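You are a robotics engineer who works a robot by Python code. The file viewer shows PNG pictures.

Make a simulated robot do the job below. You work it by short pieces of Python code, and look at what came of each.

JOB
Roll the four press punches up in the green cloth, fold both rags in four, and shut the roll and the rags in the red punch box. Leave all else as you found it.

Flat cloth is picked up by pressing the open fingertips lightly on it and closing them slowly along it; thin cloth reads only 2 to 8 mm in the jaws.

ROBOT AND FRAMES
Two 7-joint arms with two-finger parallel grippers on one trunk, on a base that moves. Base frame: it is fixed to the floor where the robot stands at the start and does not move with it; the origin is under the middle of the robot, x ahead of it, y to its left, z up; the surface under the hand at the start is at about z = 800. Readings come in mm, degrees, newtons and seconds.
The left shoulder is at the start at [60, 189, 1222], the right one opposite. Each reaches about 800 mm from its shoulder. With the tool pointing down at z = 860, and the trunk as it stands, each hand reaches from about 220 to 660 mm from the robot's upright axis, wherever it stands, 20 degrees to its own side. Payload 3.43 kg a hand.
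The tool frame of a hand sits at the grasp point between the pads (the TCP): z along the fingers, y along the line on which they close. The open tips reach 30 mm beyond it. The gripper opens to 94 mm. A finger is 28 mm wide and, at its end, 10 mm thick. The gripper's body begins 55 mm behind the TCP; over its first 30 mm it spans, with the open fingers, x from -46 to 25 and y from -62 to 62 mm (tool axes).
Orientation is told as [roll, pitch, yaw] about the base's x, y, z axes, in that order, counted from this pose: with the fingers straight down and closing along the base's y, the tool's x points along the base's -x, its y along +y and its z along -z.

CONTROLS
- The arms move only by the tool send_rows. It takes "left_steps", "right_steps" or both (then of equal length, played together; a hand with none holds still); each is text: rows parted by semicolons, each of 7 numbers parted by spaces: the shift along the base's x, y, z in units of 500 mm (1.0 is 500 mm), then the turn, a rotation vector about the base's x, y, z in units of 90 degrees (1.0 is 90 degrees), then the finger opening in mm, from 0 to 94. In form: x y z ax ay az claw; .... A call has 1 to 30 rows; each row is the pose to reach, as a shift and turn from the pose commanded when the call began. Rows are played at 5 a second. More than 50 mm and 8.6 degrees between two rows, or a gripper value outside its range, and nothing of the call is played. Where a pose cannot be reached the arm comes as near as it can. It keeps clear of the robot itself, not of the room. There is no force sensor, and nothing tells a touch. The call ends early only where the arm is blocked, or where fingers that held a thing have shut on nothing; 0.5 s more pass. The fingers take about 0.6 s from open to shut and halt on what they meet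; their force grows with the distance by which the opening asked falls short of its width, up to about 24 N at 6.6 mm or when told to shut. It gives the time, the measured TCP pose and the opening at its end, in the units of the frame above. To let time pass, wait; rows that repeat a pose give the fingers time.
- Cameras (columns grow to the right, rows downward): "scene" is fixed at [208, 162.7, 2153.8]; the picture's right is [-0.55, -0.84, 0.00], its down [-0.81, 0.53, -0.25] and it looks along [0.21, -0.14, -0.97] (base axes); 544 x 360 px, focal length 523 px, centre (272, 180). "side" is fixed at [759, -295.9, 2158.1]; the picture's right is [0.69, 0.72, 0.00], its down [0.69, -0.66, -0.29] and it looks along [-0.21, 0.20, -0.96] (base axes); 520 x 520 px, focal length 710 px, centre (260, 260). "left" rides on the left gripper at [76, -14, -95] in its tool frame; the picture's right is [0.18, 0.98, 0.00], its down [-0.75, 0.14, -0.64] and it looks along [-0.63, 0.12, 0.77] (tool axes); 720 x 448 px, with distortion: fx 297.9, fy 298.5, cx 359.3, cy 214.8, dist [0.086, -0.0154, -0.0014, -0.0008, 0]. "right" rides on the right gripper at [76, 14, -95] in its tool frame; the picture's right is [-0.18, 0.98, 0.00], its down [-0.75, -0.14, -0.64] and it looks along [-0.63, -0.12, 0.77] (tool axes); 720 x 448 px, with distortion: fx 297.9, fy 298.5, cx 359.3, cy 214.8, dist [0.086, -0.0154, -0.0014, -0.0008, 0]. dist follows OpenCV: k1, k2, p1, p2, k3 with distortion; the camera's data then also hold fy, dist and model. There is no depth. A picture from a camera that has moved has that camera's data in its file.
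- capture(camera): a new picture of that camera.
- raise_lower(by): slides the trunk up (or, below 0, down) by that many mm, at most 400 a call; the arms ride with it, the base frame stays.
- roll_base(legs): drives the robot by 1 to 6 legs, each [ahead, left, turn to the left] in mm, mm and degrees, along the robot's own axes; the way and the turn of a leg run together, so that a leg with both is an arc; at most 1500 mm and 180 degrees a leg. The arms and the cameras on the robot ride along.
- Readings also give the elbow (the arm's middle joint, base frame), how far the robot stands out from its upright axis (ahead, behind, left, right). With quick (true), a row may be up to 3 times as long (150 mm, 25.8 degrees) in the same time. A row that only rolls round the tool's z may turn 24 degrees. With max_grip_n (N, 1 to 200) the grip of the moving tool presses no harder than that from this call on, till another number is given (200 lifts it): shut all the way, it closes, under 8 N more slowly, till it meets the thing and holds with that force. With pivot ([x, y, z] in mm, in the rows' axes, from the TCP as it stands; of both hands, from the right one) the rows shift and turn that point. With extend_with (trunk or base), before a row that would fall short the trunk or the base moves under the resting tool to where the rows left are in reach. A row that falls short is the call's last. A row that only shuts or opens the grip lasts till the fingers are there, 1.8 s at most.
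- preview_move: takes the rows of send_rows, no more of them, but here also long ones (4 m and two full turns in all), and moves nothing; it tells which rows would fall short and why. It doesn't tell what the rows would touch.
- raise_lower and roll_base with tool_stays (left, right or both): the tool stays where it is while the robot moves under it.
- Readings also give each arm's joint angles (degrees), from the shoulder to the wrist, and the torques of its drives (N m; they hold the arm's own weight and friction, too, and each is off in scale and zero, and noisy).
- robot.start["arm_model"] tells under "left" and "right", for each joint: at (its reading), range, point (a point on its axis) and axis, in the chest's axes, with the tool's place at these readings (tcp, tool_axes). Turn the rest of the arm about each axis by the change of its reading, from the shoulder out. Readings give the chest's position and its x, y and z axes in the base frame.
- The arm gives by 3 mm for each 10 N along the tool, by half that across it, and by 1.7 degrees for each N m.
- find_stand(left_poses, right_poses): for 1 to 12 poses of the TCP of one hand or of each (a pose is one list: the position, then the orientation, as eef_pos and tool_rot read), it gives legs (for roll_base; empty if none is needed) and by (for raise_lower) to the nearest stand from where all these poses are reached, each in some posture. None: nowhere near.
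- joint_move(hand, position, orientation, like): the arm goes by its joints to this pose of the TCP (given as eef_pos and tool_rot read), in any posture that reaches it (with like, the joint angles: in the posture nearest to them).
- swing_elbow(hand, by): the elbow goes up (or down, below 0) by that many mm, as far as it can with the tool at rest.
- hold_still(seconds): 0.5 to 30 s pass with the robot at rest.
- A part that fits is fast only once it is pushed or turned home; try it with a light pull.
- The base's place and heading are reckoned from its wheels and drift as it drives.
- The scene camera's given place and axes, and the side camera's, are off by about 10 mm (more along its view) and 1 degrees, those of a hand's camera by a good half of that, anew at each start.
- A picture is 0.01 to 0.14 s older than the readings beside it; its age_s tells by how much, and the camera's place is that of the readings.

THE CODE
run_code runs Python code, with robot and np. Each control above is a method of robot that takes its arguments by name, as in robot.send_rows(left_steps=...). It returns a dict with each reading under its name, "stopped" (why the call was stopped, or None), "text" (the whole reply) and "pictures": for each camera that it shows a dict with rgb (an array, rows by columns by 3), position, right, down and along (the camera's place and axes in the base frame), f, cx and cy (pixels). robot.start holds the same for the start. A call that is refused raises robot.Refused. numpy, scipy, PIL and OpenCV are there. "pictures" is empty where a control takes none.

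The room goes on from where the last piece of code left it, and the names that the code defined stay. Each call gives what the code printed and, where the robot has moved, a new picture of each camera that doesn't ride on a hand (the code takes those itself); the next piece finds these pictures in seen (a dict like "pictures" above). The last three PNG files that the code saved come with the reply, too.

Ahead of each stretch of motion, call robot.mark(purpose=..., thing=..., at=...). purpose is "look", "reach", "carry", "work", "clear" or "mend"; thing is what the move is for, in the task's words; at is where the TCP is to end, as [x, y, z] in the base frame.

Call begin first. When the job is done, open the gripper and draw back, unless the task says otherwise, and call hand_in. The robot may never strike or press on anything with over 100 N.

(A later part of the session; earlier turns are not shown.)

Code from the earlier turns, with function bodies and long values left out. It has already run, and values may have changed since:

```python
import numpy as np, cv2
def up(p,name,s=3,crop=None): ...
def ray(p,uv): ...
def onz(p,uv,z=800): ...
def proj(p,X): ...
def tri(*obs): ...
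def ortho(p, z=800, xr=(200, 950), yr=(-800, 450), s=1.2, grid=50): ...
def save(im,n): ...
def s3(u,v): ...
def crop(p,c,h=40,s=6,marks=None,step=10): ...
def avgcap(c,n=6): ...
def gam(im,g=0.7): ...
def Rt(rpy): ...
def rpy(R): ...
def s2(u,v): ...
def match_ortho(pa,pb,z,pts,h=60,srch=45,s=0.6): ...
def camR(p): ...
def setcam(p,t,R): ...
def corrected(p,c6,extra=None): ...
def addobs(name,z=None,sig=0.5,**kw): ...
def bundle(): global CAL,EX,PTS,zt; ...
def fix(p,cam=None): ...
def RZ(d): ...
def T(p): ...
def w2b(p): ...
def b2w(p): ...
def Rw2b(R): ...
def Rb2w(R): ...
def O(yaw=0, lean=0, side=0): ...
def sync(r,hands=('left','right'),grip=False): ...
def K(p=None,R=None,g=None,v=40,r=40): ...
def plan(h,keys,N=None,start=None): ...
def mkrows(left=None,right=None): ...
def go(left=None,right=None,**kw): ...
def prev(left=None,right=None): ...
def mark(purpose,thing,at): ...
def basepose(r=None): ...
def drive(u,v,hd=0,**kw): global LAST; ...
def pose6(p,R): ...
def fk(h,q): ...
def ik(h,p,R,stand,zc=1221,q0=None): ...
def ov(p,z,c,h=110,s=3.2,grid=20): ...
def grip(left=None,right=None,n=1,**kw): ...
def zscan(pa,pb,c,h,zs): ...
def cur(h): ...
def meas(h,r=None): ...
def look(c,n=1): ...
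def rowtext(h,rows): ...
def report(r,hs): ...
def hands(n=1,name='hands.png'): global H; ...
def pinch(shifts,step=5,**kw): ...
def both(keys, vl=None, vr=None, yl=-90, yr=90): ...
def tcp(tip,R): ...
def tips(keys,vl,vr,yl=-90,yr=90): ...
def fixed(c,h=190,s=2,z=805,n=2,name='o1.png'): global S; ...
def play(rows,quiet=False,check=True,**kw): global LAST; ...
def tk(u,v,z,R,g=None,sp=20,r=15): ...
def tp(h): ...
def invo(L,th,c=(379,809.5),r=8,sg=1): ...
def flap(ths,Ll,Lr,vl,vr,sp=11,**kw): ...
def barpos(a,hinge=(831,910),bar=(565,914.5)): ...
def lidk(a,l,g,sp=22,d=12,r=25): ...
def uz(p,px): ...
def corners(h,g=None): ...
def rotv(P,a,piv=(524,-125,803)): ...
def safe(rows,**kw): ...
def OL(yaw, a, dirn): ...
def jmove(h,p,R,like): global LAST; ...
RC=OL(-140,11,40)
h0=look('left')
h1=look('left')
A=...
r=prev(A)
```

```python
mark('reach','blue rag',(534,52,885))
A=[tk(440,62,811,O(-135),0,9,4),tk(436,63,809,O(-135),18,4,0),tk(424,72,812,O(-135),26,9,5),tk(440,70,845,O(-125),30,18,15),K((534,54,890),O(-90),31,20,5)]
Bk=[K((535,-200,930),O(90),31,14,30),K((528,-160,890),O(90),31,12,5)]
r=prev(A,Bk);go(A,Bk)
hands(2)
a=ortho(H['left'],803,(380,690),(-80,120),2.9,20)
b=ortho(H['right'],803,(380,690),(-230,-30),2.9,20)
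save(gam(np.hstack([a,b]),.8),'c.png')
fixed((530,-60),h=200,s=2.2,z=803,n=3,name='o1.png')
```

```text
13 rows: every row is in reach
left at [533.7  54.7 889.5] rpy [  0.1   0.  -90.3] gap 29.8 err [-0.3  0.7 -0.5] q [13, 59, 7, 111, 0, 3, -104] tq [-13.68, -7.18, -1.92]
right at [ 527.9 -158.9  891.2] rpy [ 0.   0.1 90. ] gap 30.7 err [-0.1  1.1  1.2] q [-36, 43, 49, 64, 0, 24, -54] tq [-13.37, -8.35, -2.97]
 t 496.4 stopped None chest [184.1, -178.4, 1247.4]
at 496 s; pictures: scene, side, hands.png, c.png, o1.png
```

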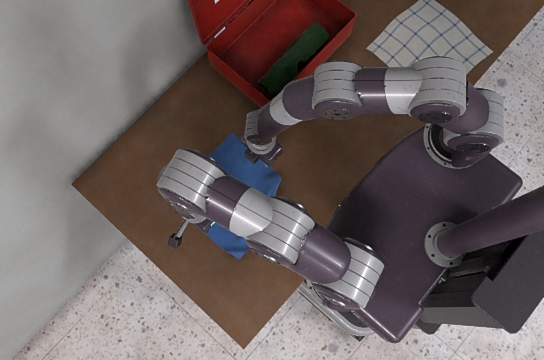

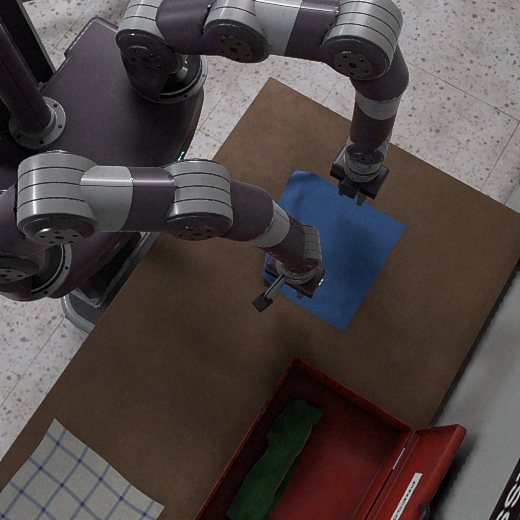

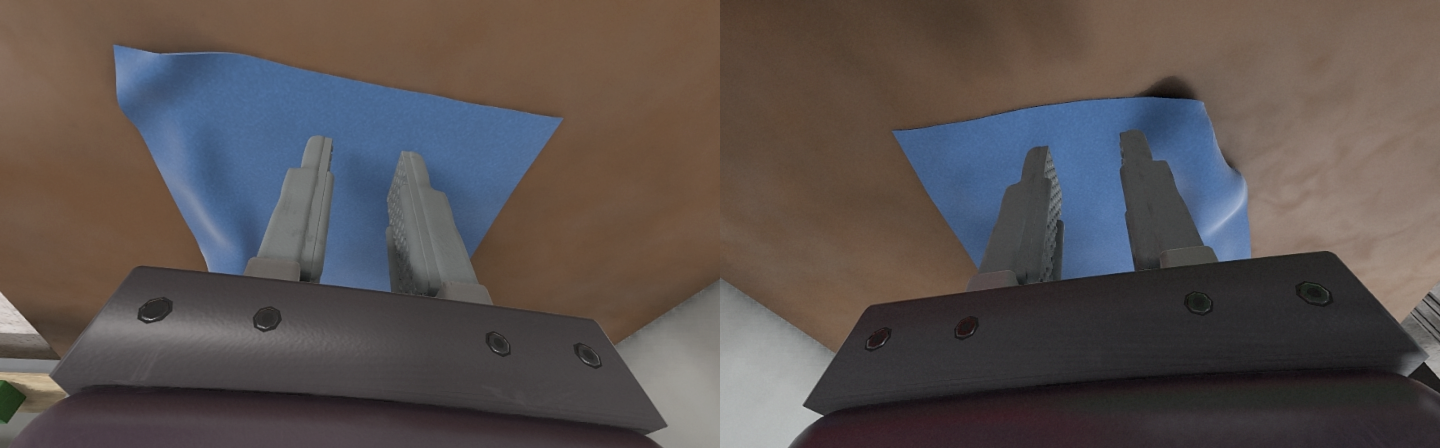

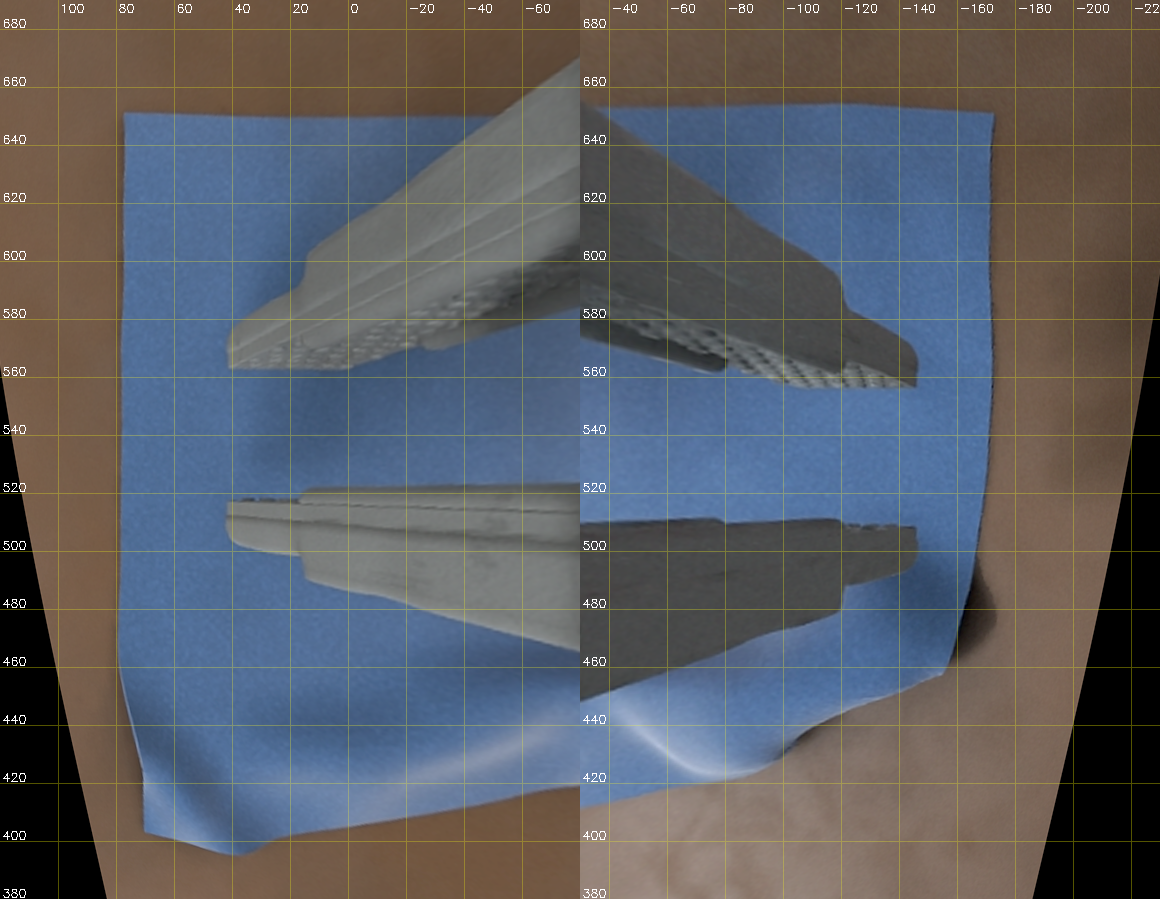

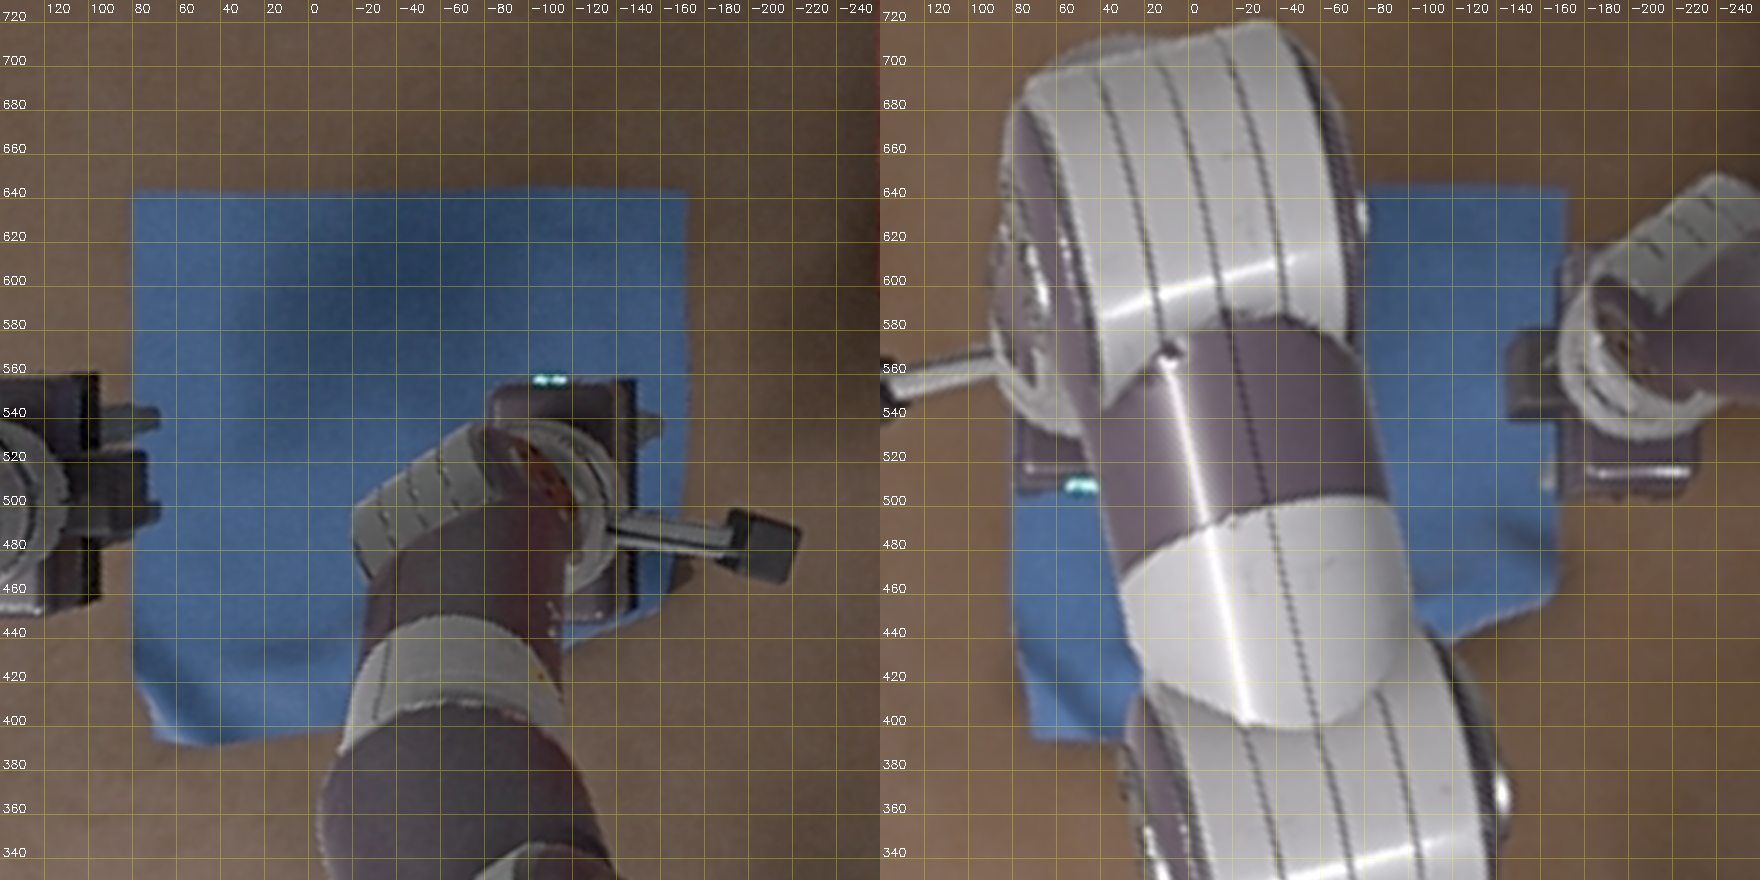

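```python
mark('reach','blue rag',(525,60,830))
go([K((525.3,59.5,846),O(-90),30,18,6),K((525.3,59.5,829.9),O(-90),30,7,3)],[K((525.3,-153.5,846),O(90),30,18,6),K((525.3,-153.5,829.2),O(90),30,7,3)])
pinch({'left':(0,0.3,0),'right':(0,-0.3,0)})
hands(1)
```

```text
left at [525.1  61.  832.6] rpy [  0.    0.  -90.4] gap 29.8 err [-0.2  1.5  2.7] q [15, 68, 9, 104, 0, -1, -105] tq [-11.15, -5.46, -1.65]
right at [ 525.4 -152.2  831.7] rpy [-0.2  0.1 90. ] gap 30.1 err [0.1 1.3 2.5] q [-37, 55, 47, 56, 0, 22, -53] tq [-12.17, -6.71, -2.23]
 t 498.5 stopped None chest [182.8, -179.5, 1247.5]
left at [525.4  60.6 832.6] rpy [  0.1   0.1 -90.4] gap 0.0 err [0.1 0.8 2.7] q [15, 68, 9, 104, 4, -2, -109] tq [-11.01, -5.5, -1.49]
right at [ 525.8 -152.   831.8] rpy [ 0.   0.3 90. ] gap 0.0 err [0.5 1.8 2.6] q [-37, 56, 47, 56, -1, 22, -53] tq [-11.83, -6.19, -1.85]
 t 501.3 stopped None chest [183.1, -179.3, 1247.5]
at 501 s; pictures: scene, side, hands.png
```

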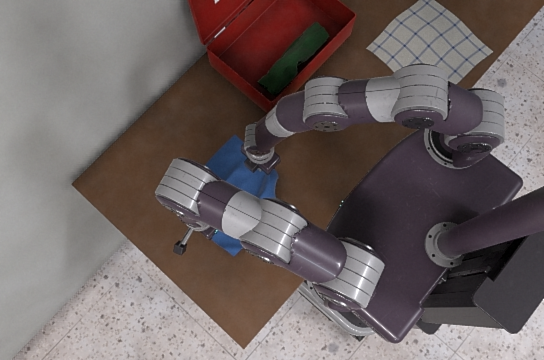

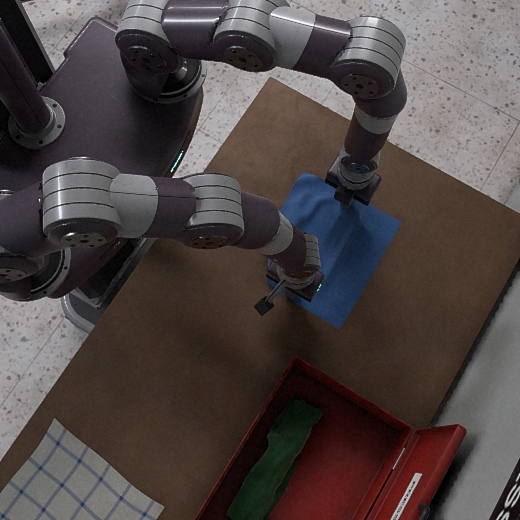

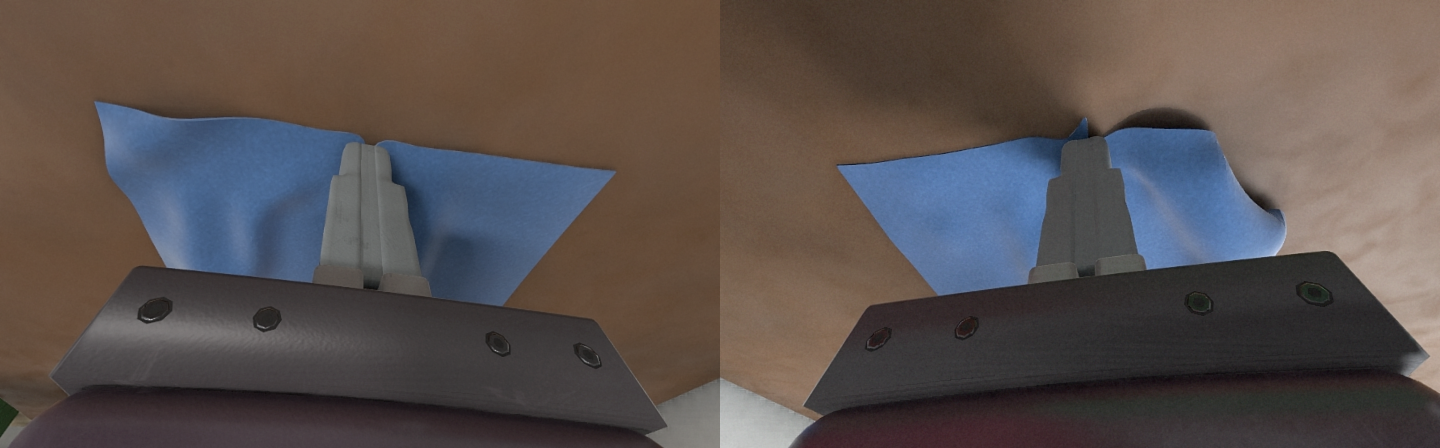

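```python
hands(3)
save(np.hstack([gam(crop(H['left'],(368,160),(90,70),5),.75),gam(crop(H['right'],(365,150),(90,70),5),.75)]),'c.png')
fixed((530,-50),h=150,s=3,z=803,n=3,name='o1.png')
```

```text
at 501 s; pictures: hands.png, c.png, o1.png
```

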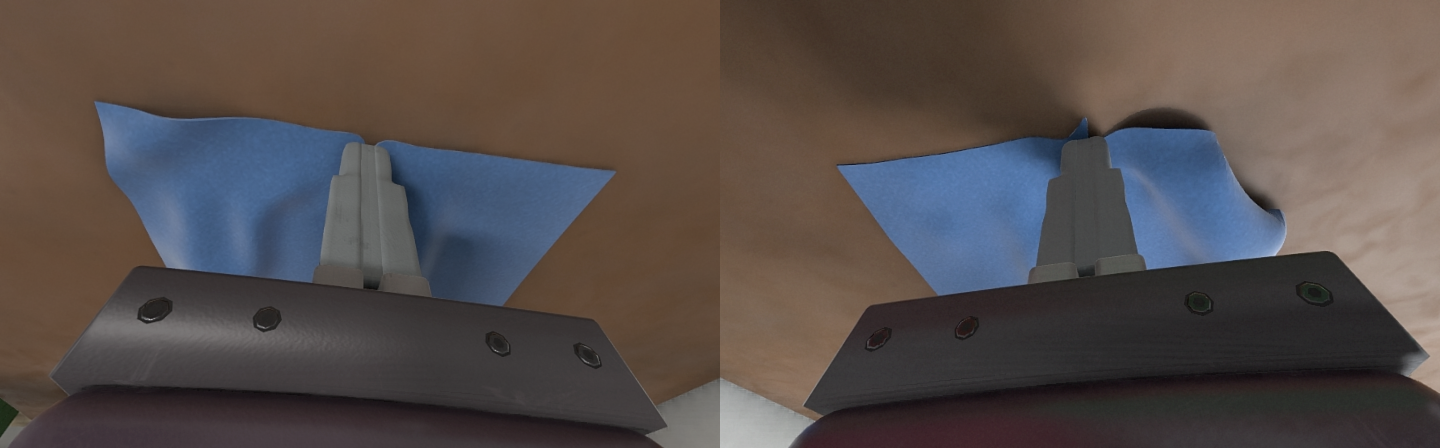

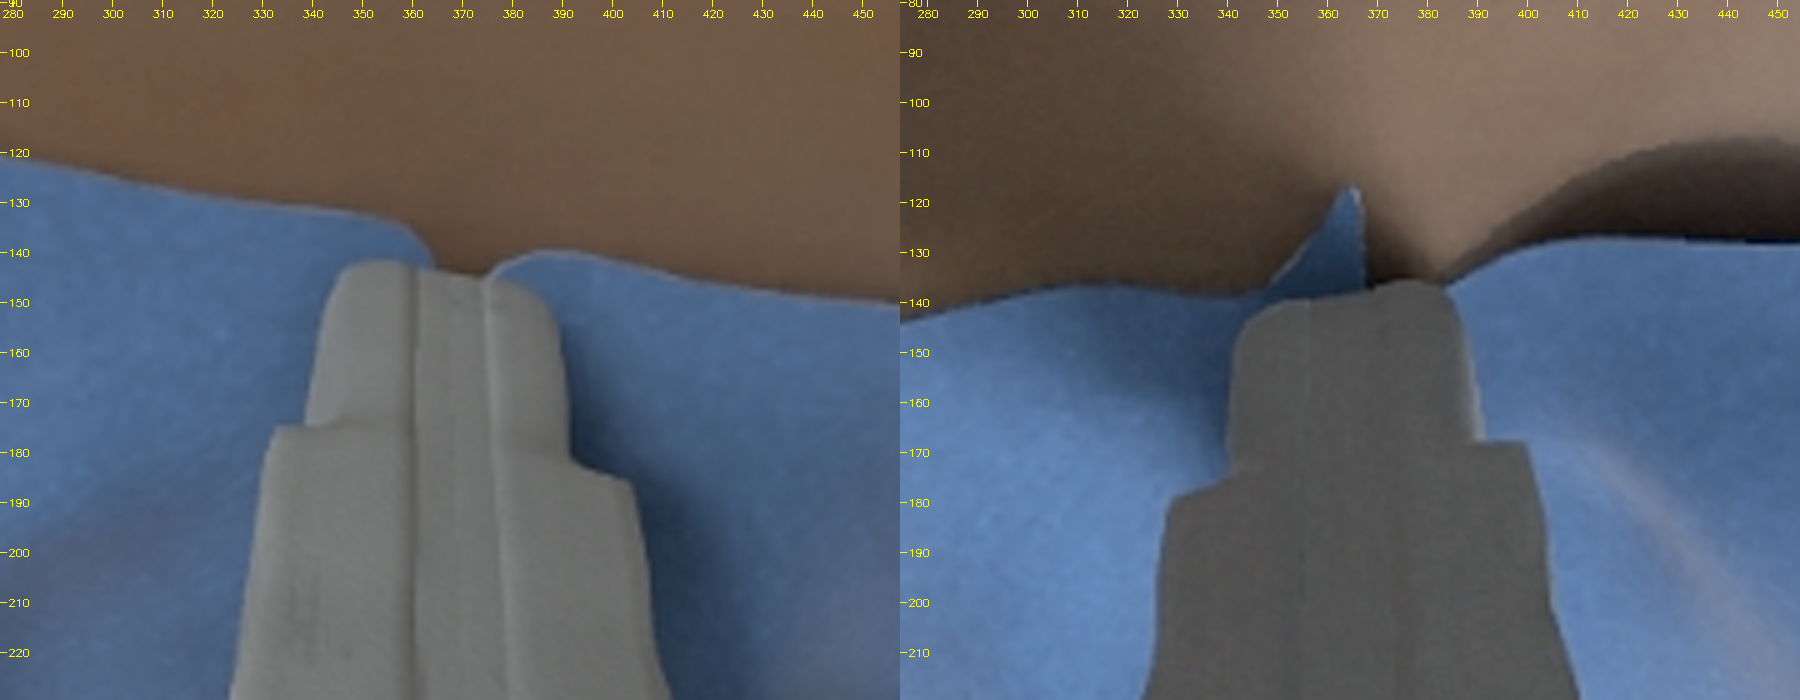

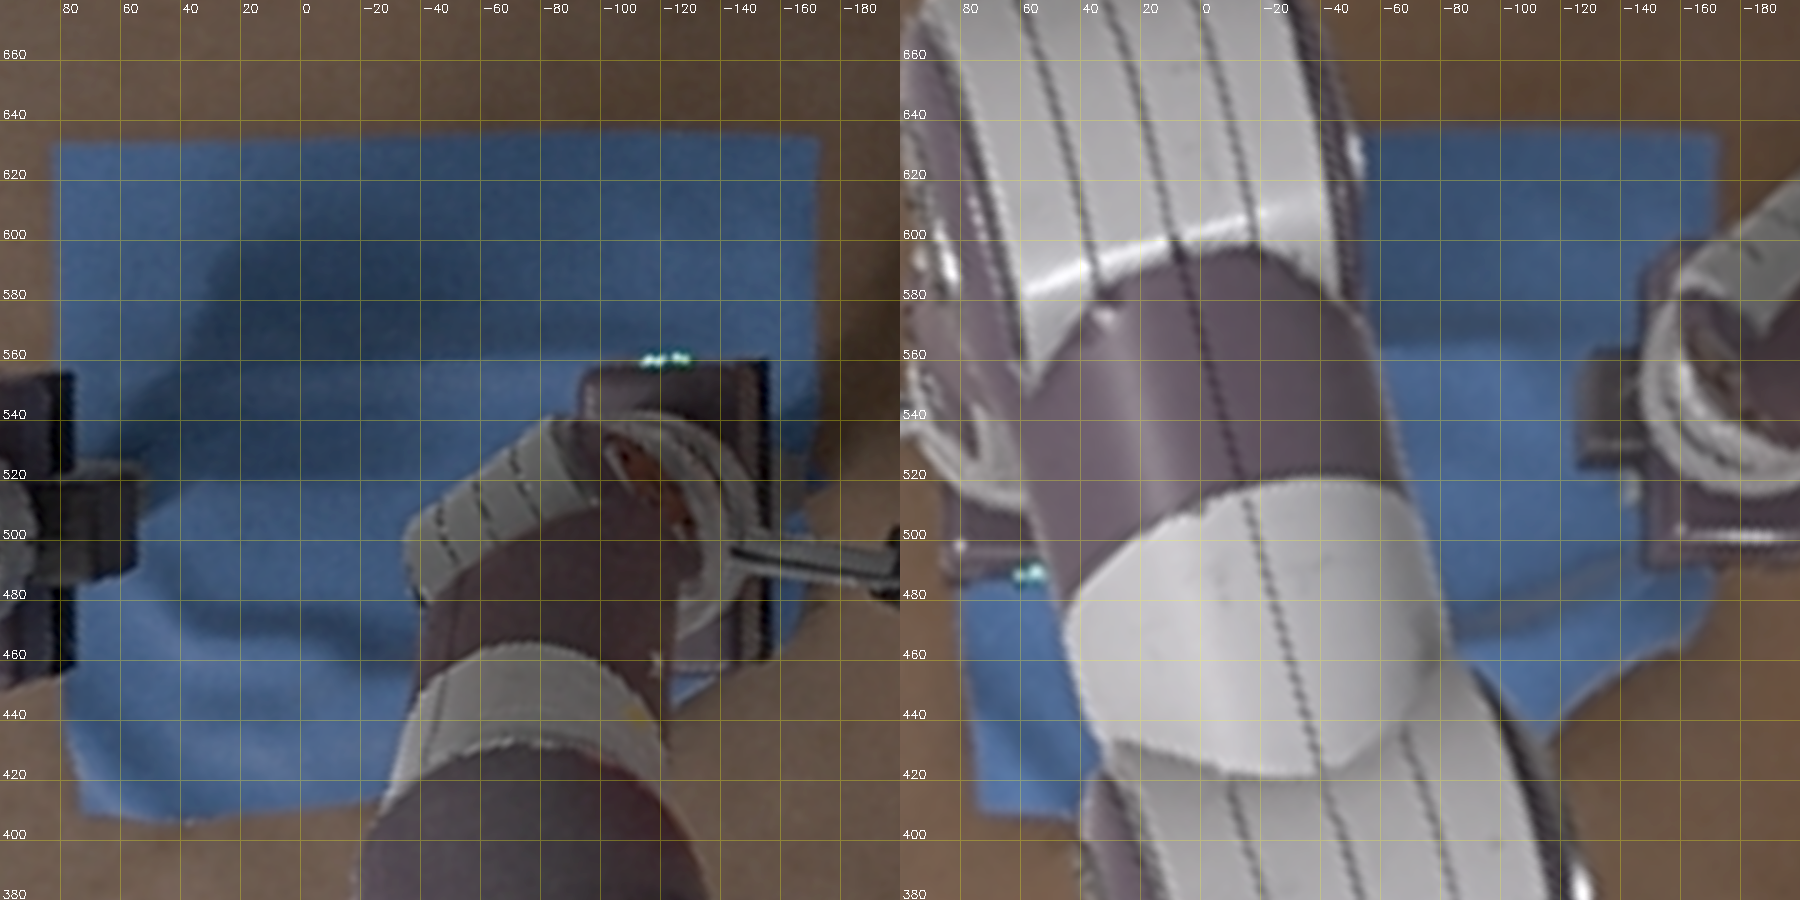

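```python
mark('mend','blue rag',(525,60,830))
A=[K((525.3,59.8,838),O(-90),0,6,0),K((525.3,59.5,850),O(-90),54,7,0)]
Bk=[K((525.3,-153.8,838),O(90),0,6,0),K((525.3,-153.5,850),O(90),54,7,0)]
go(A,Bk)
hands(2)
a=ortho(H['left'],803,(380,690),(-80,120),2.9,20)
b=ortho(H['right'],803,(380,690),(-230,-30),2.9,20)
save(gam(np.hstack([a,b]),.8),'c.png')
```

```text
left at [525.1  60.7 849.1] rpy [ -0.1   0.  -90.5] gap 54.4 err [-0.2  1.2 -0.9] q [15, 65, 9, 106, 3, -1, -109] tq [-13.29, -7.44, -2.02]
right at [ 526.1 -152.5  850.7] rpy [ 0.2  0.4 90. ] gap 53.8 err [0.8 1.  0.7] q [-37, 52, 47, 58, -1, 23, -53] tq [-14.04, -7.62, -3.07]
 t 502.8 stopped None chest [184.1, -178.3, 1247.3]
at 503 s; pictures: scene, side, hands.png, c.png
```

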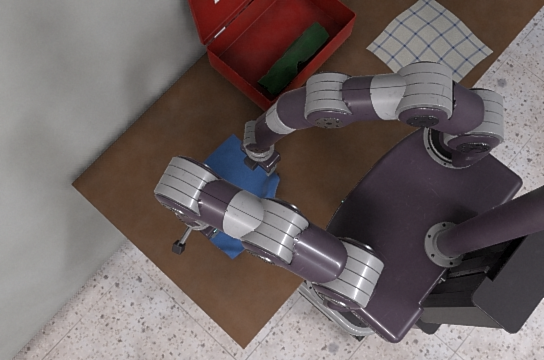

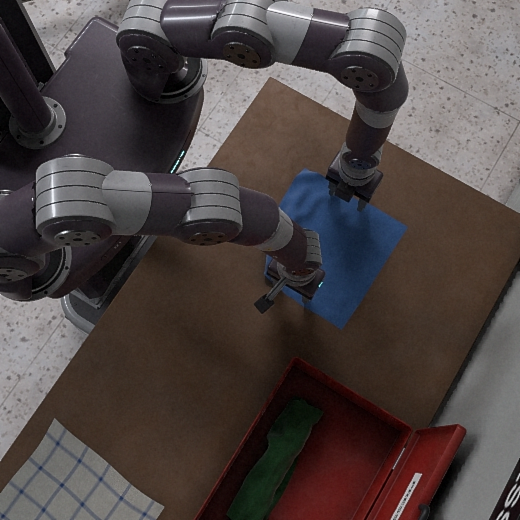

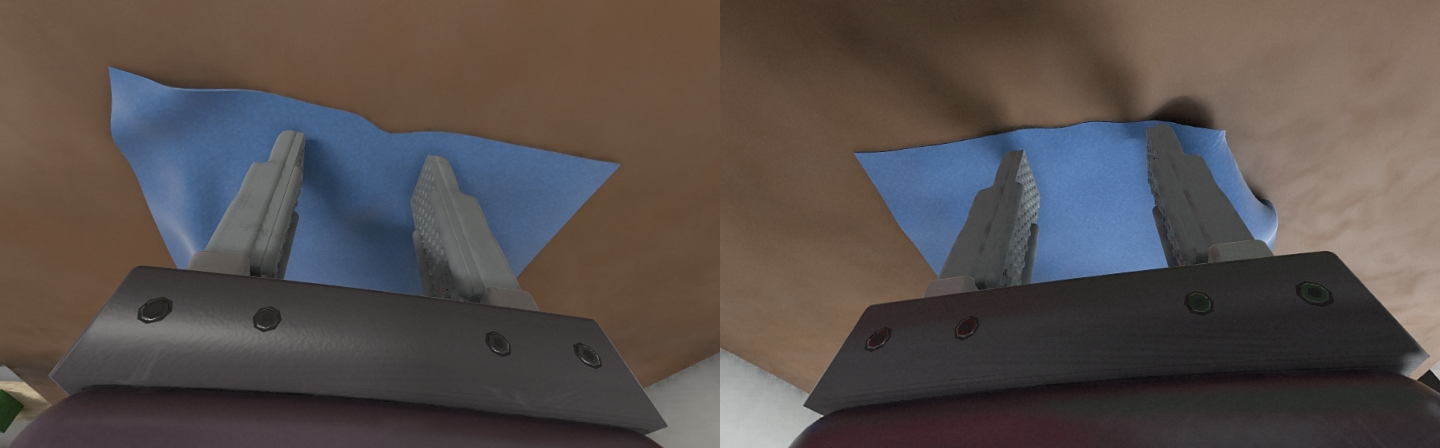

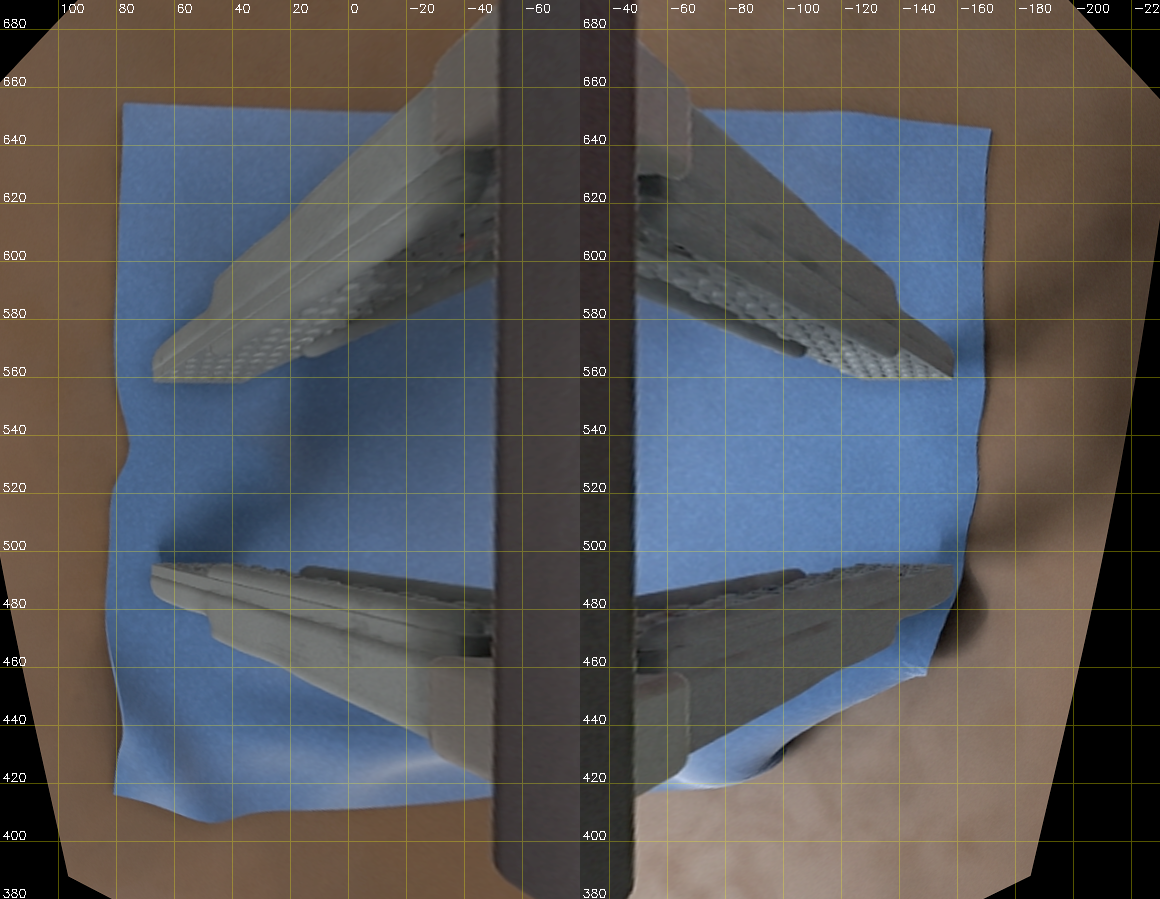

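```python
mark('reach','blue rag',(533,61,830.6))
go([K((533,61,838),O(-90),52,9,3),K((533,61,830.8),O(-90),52,5,3)],[K((520.5,-150,838),O(90),52,9,3),K((520.5,-150,830.0),O(90),52,5,3)])
pinch({'left':(0,0.3,0),'right':(0,-0.3,0)},step=6.5)
hands(1)
```

```text
left at [532.6  62.5 832.7] rpy [  0.2   0.1 -90.5] gap 51.2 err [-0.4  1.5  1.9] q [15, 69, 7, 103, 4, 0, -110] tq [-12.06, -6.05, -1.87]
right at [ 520.5 -148.9  832.1] rpy [-0.2  0.1 90.1] gap 50.9 err [0.  1.1 2.1] q [-38, 55, 47, 56, -1, 21, -52] tq [-12.24, -7.06, -2.64]
 t 504.1 stopped None chest [183.4, -179.0, 1247.7]
left at [533.   62.4 832.4] rpy [  0.1  -0.  -90.6] gap 5.8 err [-0.   1.1  1.6] q [15, 70, 7, 104, 5, 0, -110] tq [-11.53, -5.78, -1.4]
right at [ 520.8 -149.7  831.6] rpy [ 0.1  0.3 90. ] gap 2.6 err [0.3 0.6 1.6] q [-38, 55, 47, 56, -1, 22, -52] tq [-12.53, -7.31, -2.11]
 t 511.2 stopped None chest [183.3, -179.1, 1247.5]
at 511 s; pictures: scene, side, hands.png
```

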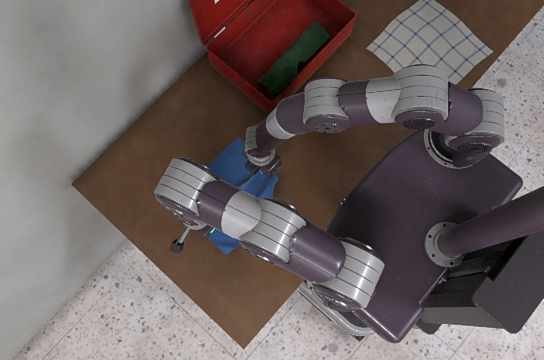

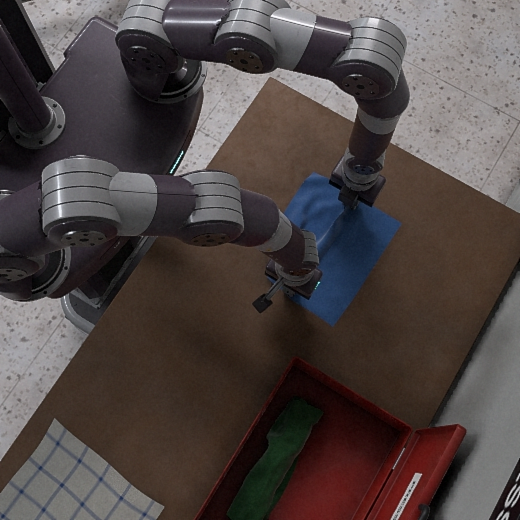

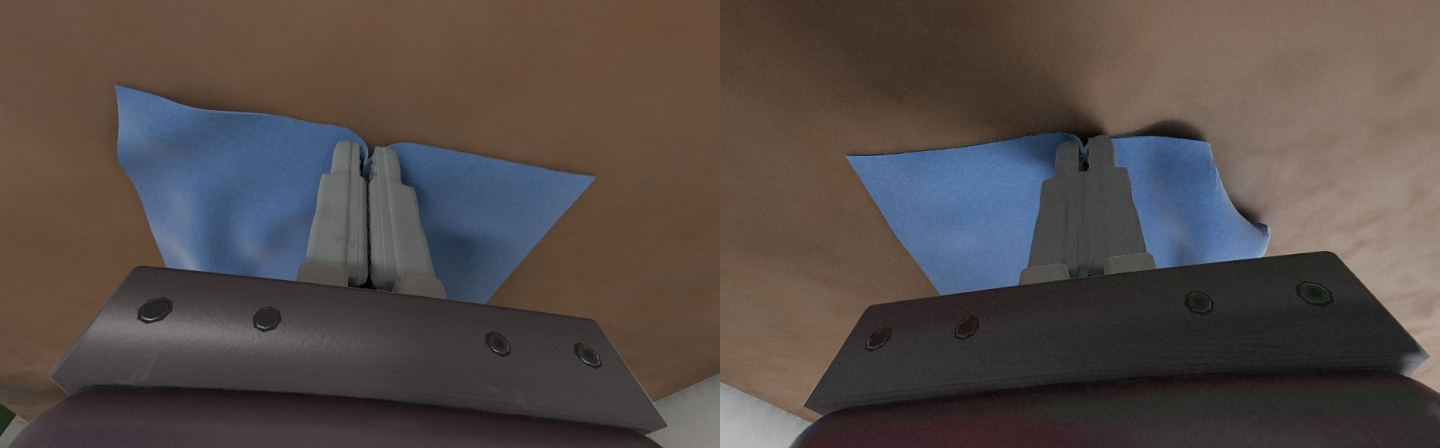

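```python
mark('work','blue rag',(590,61,955))
A=[tk(535,61.5,815,O(-90),0,10,8),tk(555,61.8,870,O(-90),0,18,20),tk(590,62,928,O(-90),0,18,5)]
Bk=[tk(525,-150.3,815,O(90),0,10,8),tk(552,-150.6,870,O(90),0,18,20),tk(590,-150.6,928,O(90),0,18,5)]
r=prev(A,Bk);go(A,Bk)
hands(1)
S={k:look(k,2) for k in('scene','side')}
save(np.hstack([gam(crop(S['side'],(350,265),(85,85),5),.7),gam(crop(S['scene'],(215,175),(61,61),7),.7)[:850]]),'o1.png')
```

```text
10 rows: every row is in reach
left at [589.7  63.4 957.2] rpy [  0.    0.1 -90.5] gap 2.6 err [-0.3  1.4 -0.8] q [13, 54, 0, 106, 0, 19, -103] tq [-14.54, -8.22, -3.22]
right at [ 590.4 -150.7  958.1] rpy [ 0.1  0.4 90.1] gap 2.6 err [ 0.4 -0.1  0.1] q [-32, 43, 39, 59, 0, 38, -58] tq [-14.6, -9.27, -4.03]
 t 514.2 stopped None chest [184.4, -178.3, 1247.4]
at 515 s; pictures: scene, side, hands.png, o1.png
```

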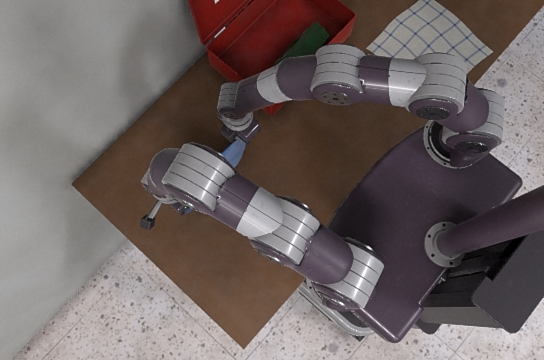

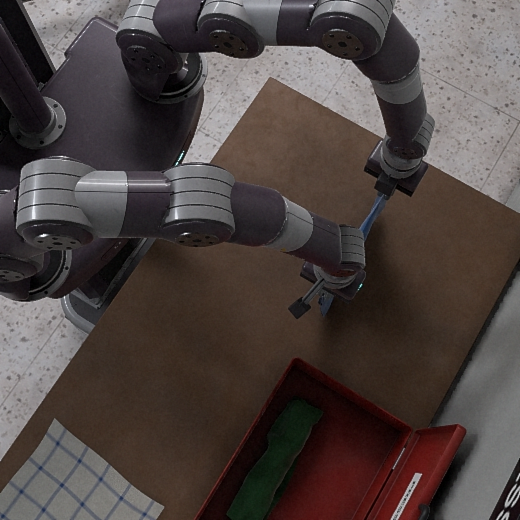

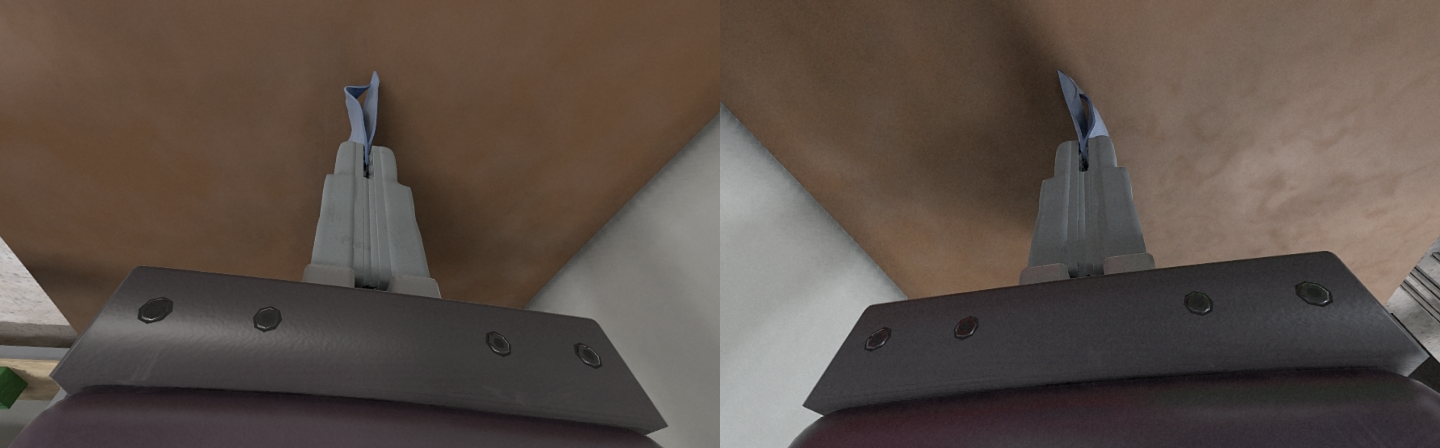

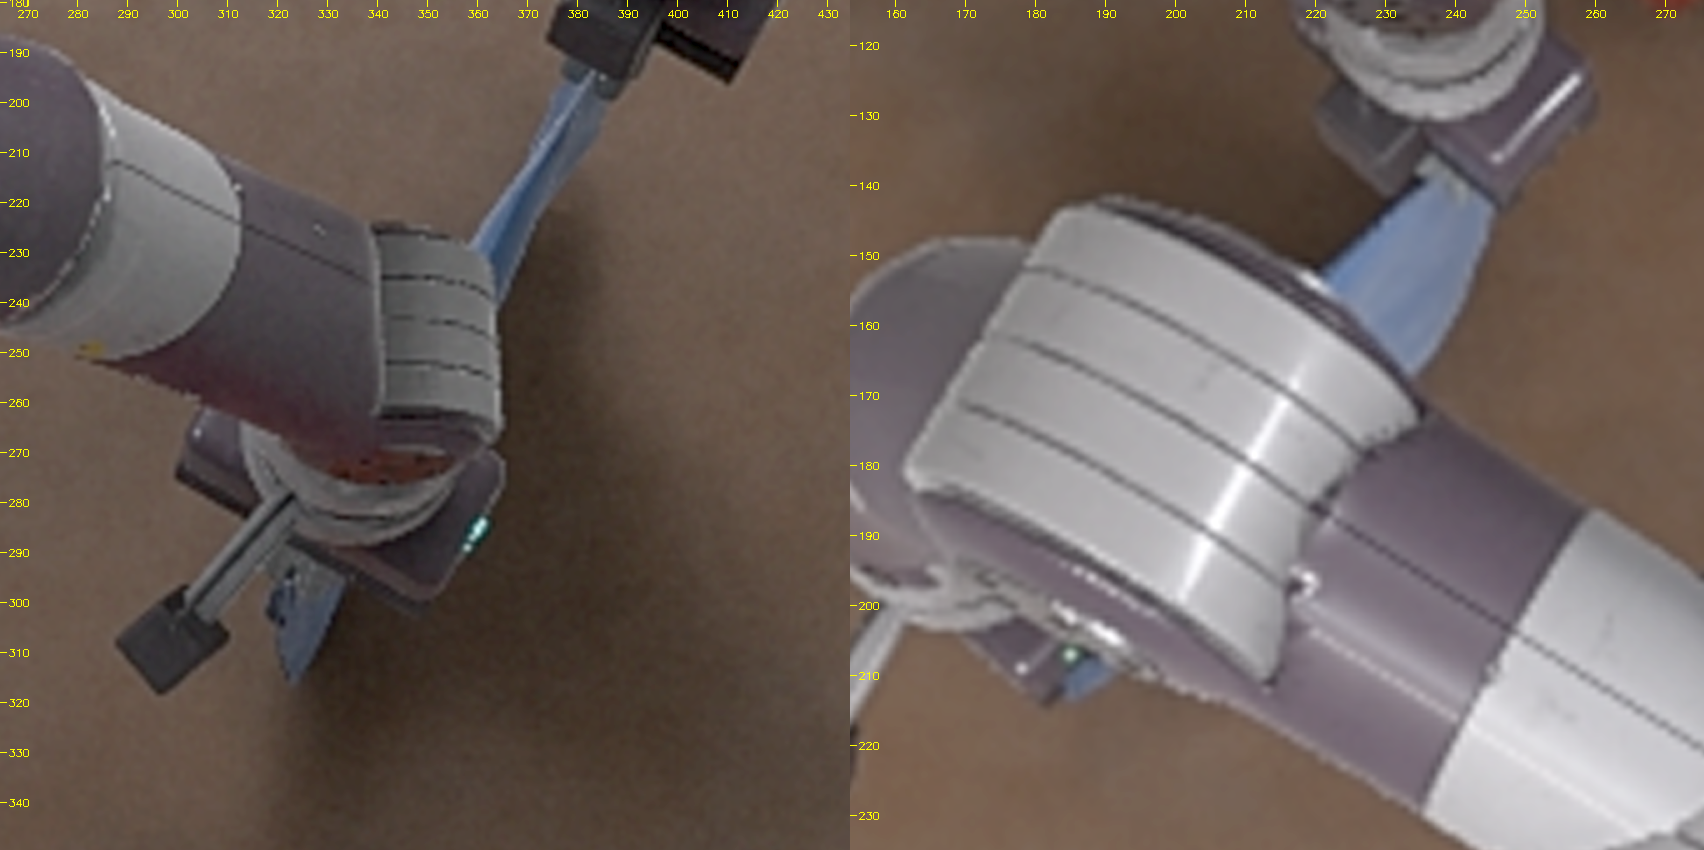

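```python
hands(4)
save(np.hstack([gam(crop(H['left'],(365,115),(50,55),8),.7),gam(crop(H['right'],(365,115),(50,55),8),.7)]),'c.png')
for h,pts in(('left',[(376,71),(346,88)]),('right',[(339,69),(362,93)])):
    for q in pts:
        o,d=ray(H[h],q);print(h,q,[onz(H[h],q,z).round() for z in(820,840,860)])
```

```text
left (376, 71) [array([598.,  81., 820.]), array([596.,  86., 840.]), array([594.,  91., 860.])]
left (346, 88) [array([579.,  66., 820.]), array([578.,  72., 840.]), array([578.,  79., 860.])]
right (339, 69) [array([ 606., -170.,  820.]), array([ 604., -174.,  840.]), array([ 602., -179.,  860.])]
right (362, 93) [array([ 593., -151.,  820.]), array([ 592., -157.,  840.]), array([ 591., -163.,  860.])]
at 515 s; pictures: hands.png, c.png
```

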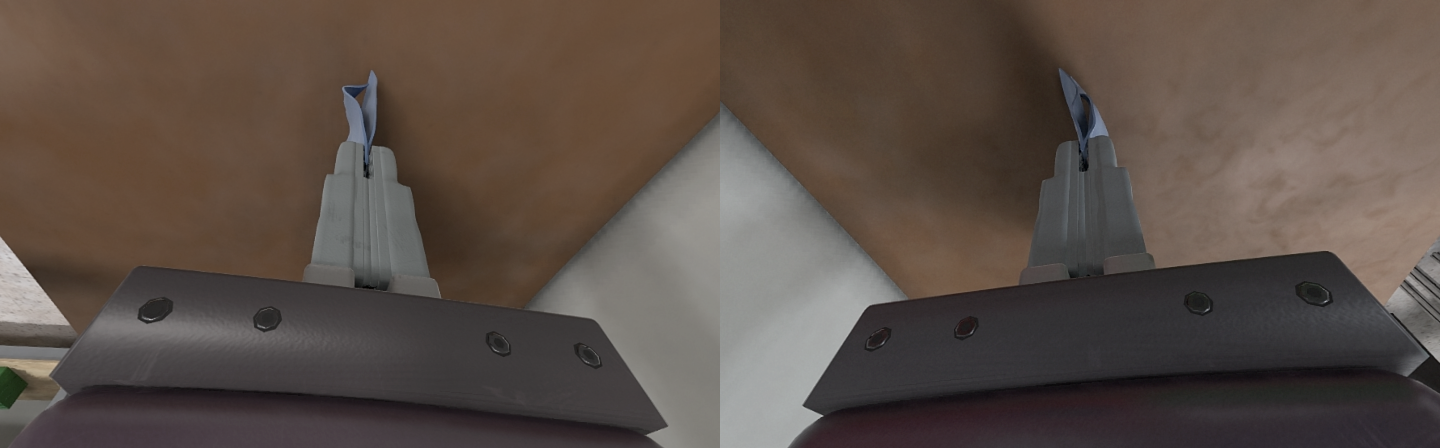

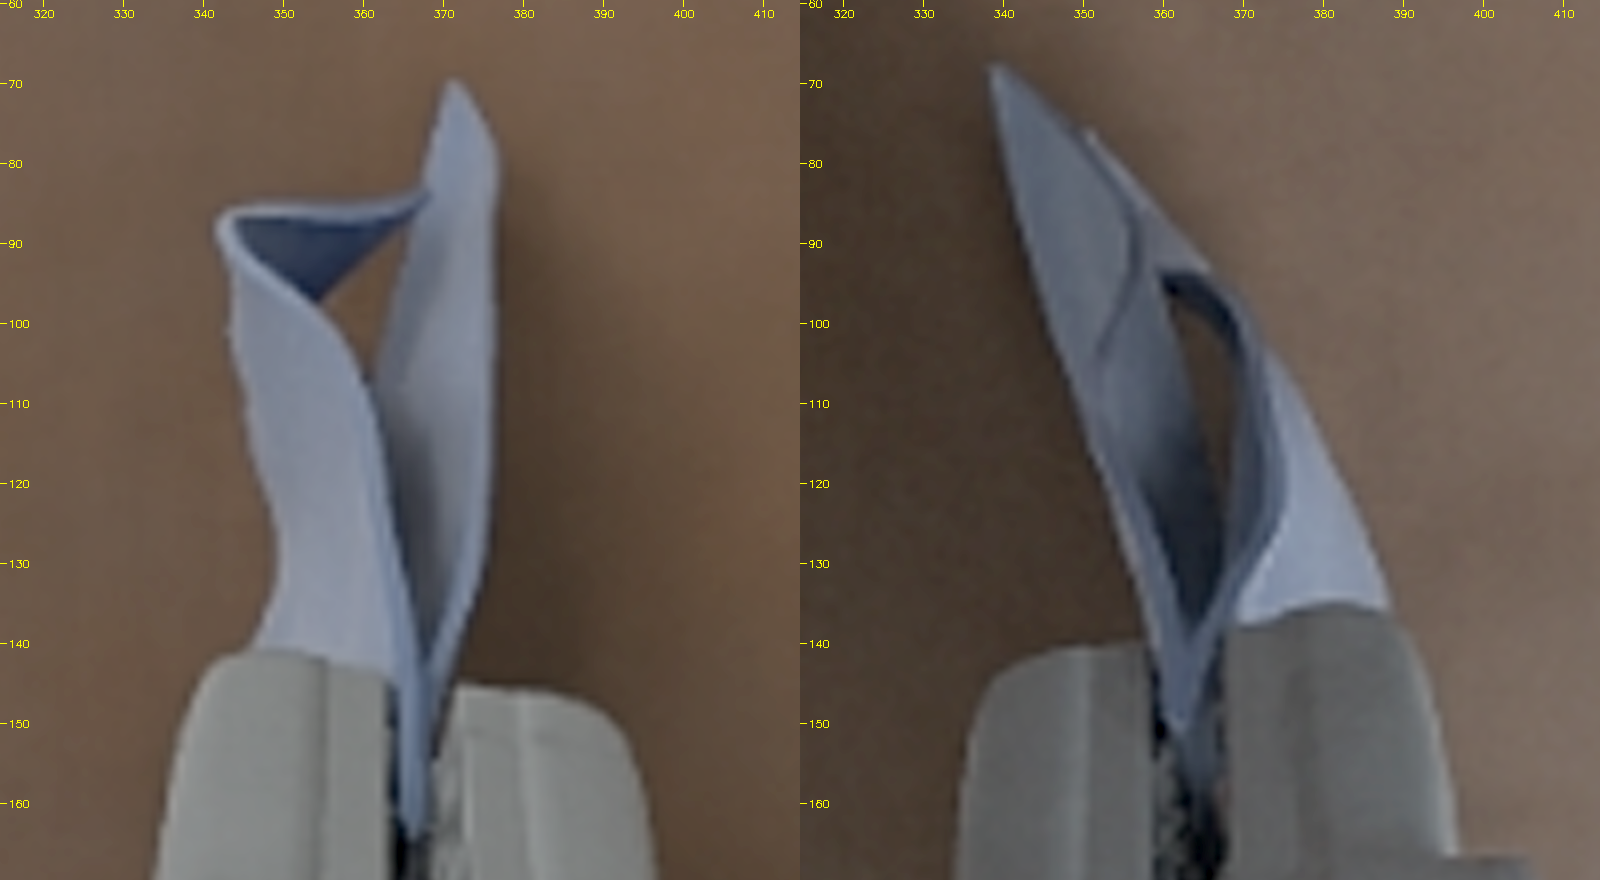

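```python
keys=[(587,912,0,0,12,8),(558,890,0,0,16,20),(516,851,0,0,18,20),(480,818,0,0,15,10),(466,808,0,0,9,3)]
A,Bk=tips(keys,62,-150.6)
r=prev(A,Bk)
mark('work','blue rag',A[-1]['p'])
go(A,Bk)
hands(1)
fixed((530,-50),h=150,s=3,z=805,n=3,name='o1.png')
```

```text
13 rows: every row is in reach
left at [465.8  63.5 837.4] rpy [  0.2  -0.1 -90.6] gap 2.6 err [-0.2  1.5 -0.6] q [18, 65, 13, 114, -1, -13, -108] tq [-12.45, -5.6, -0.71]
right at [ 466.1 -150.7  838.9] rpy [ 0.1  0.3 90.1] gap 2.6 err [ 0.1 -0.1  0.9] q [-42, 46, 55, 63, -1, 15, -47] tq [-11.79, -7.11, -2.12]
 t 518.1 stopped None chest [183.6, -178.3, 1247.4]
at 518 s; pictures: scene, side, hands.png, o1.png
```

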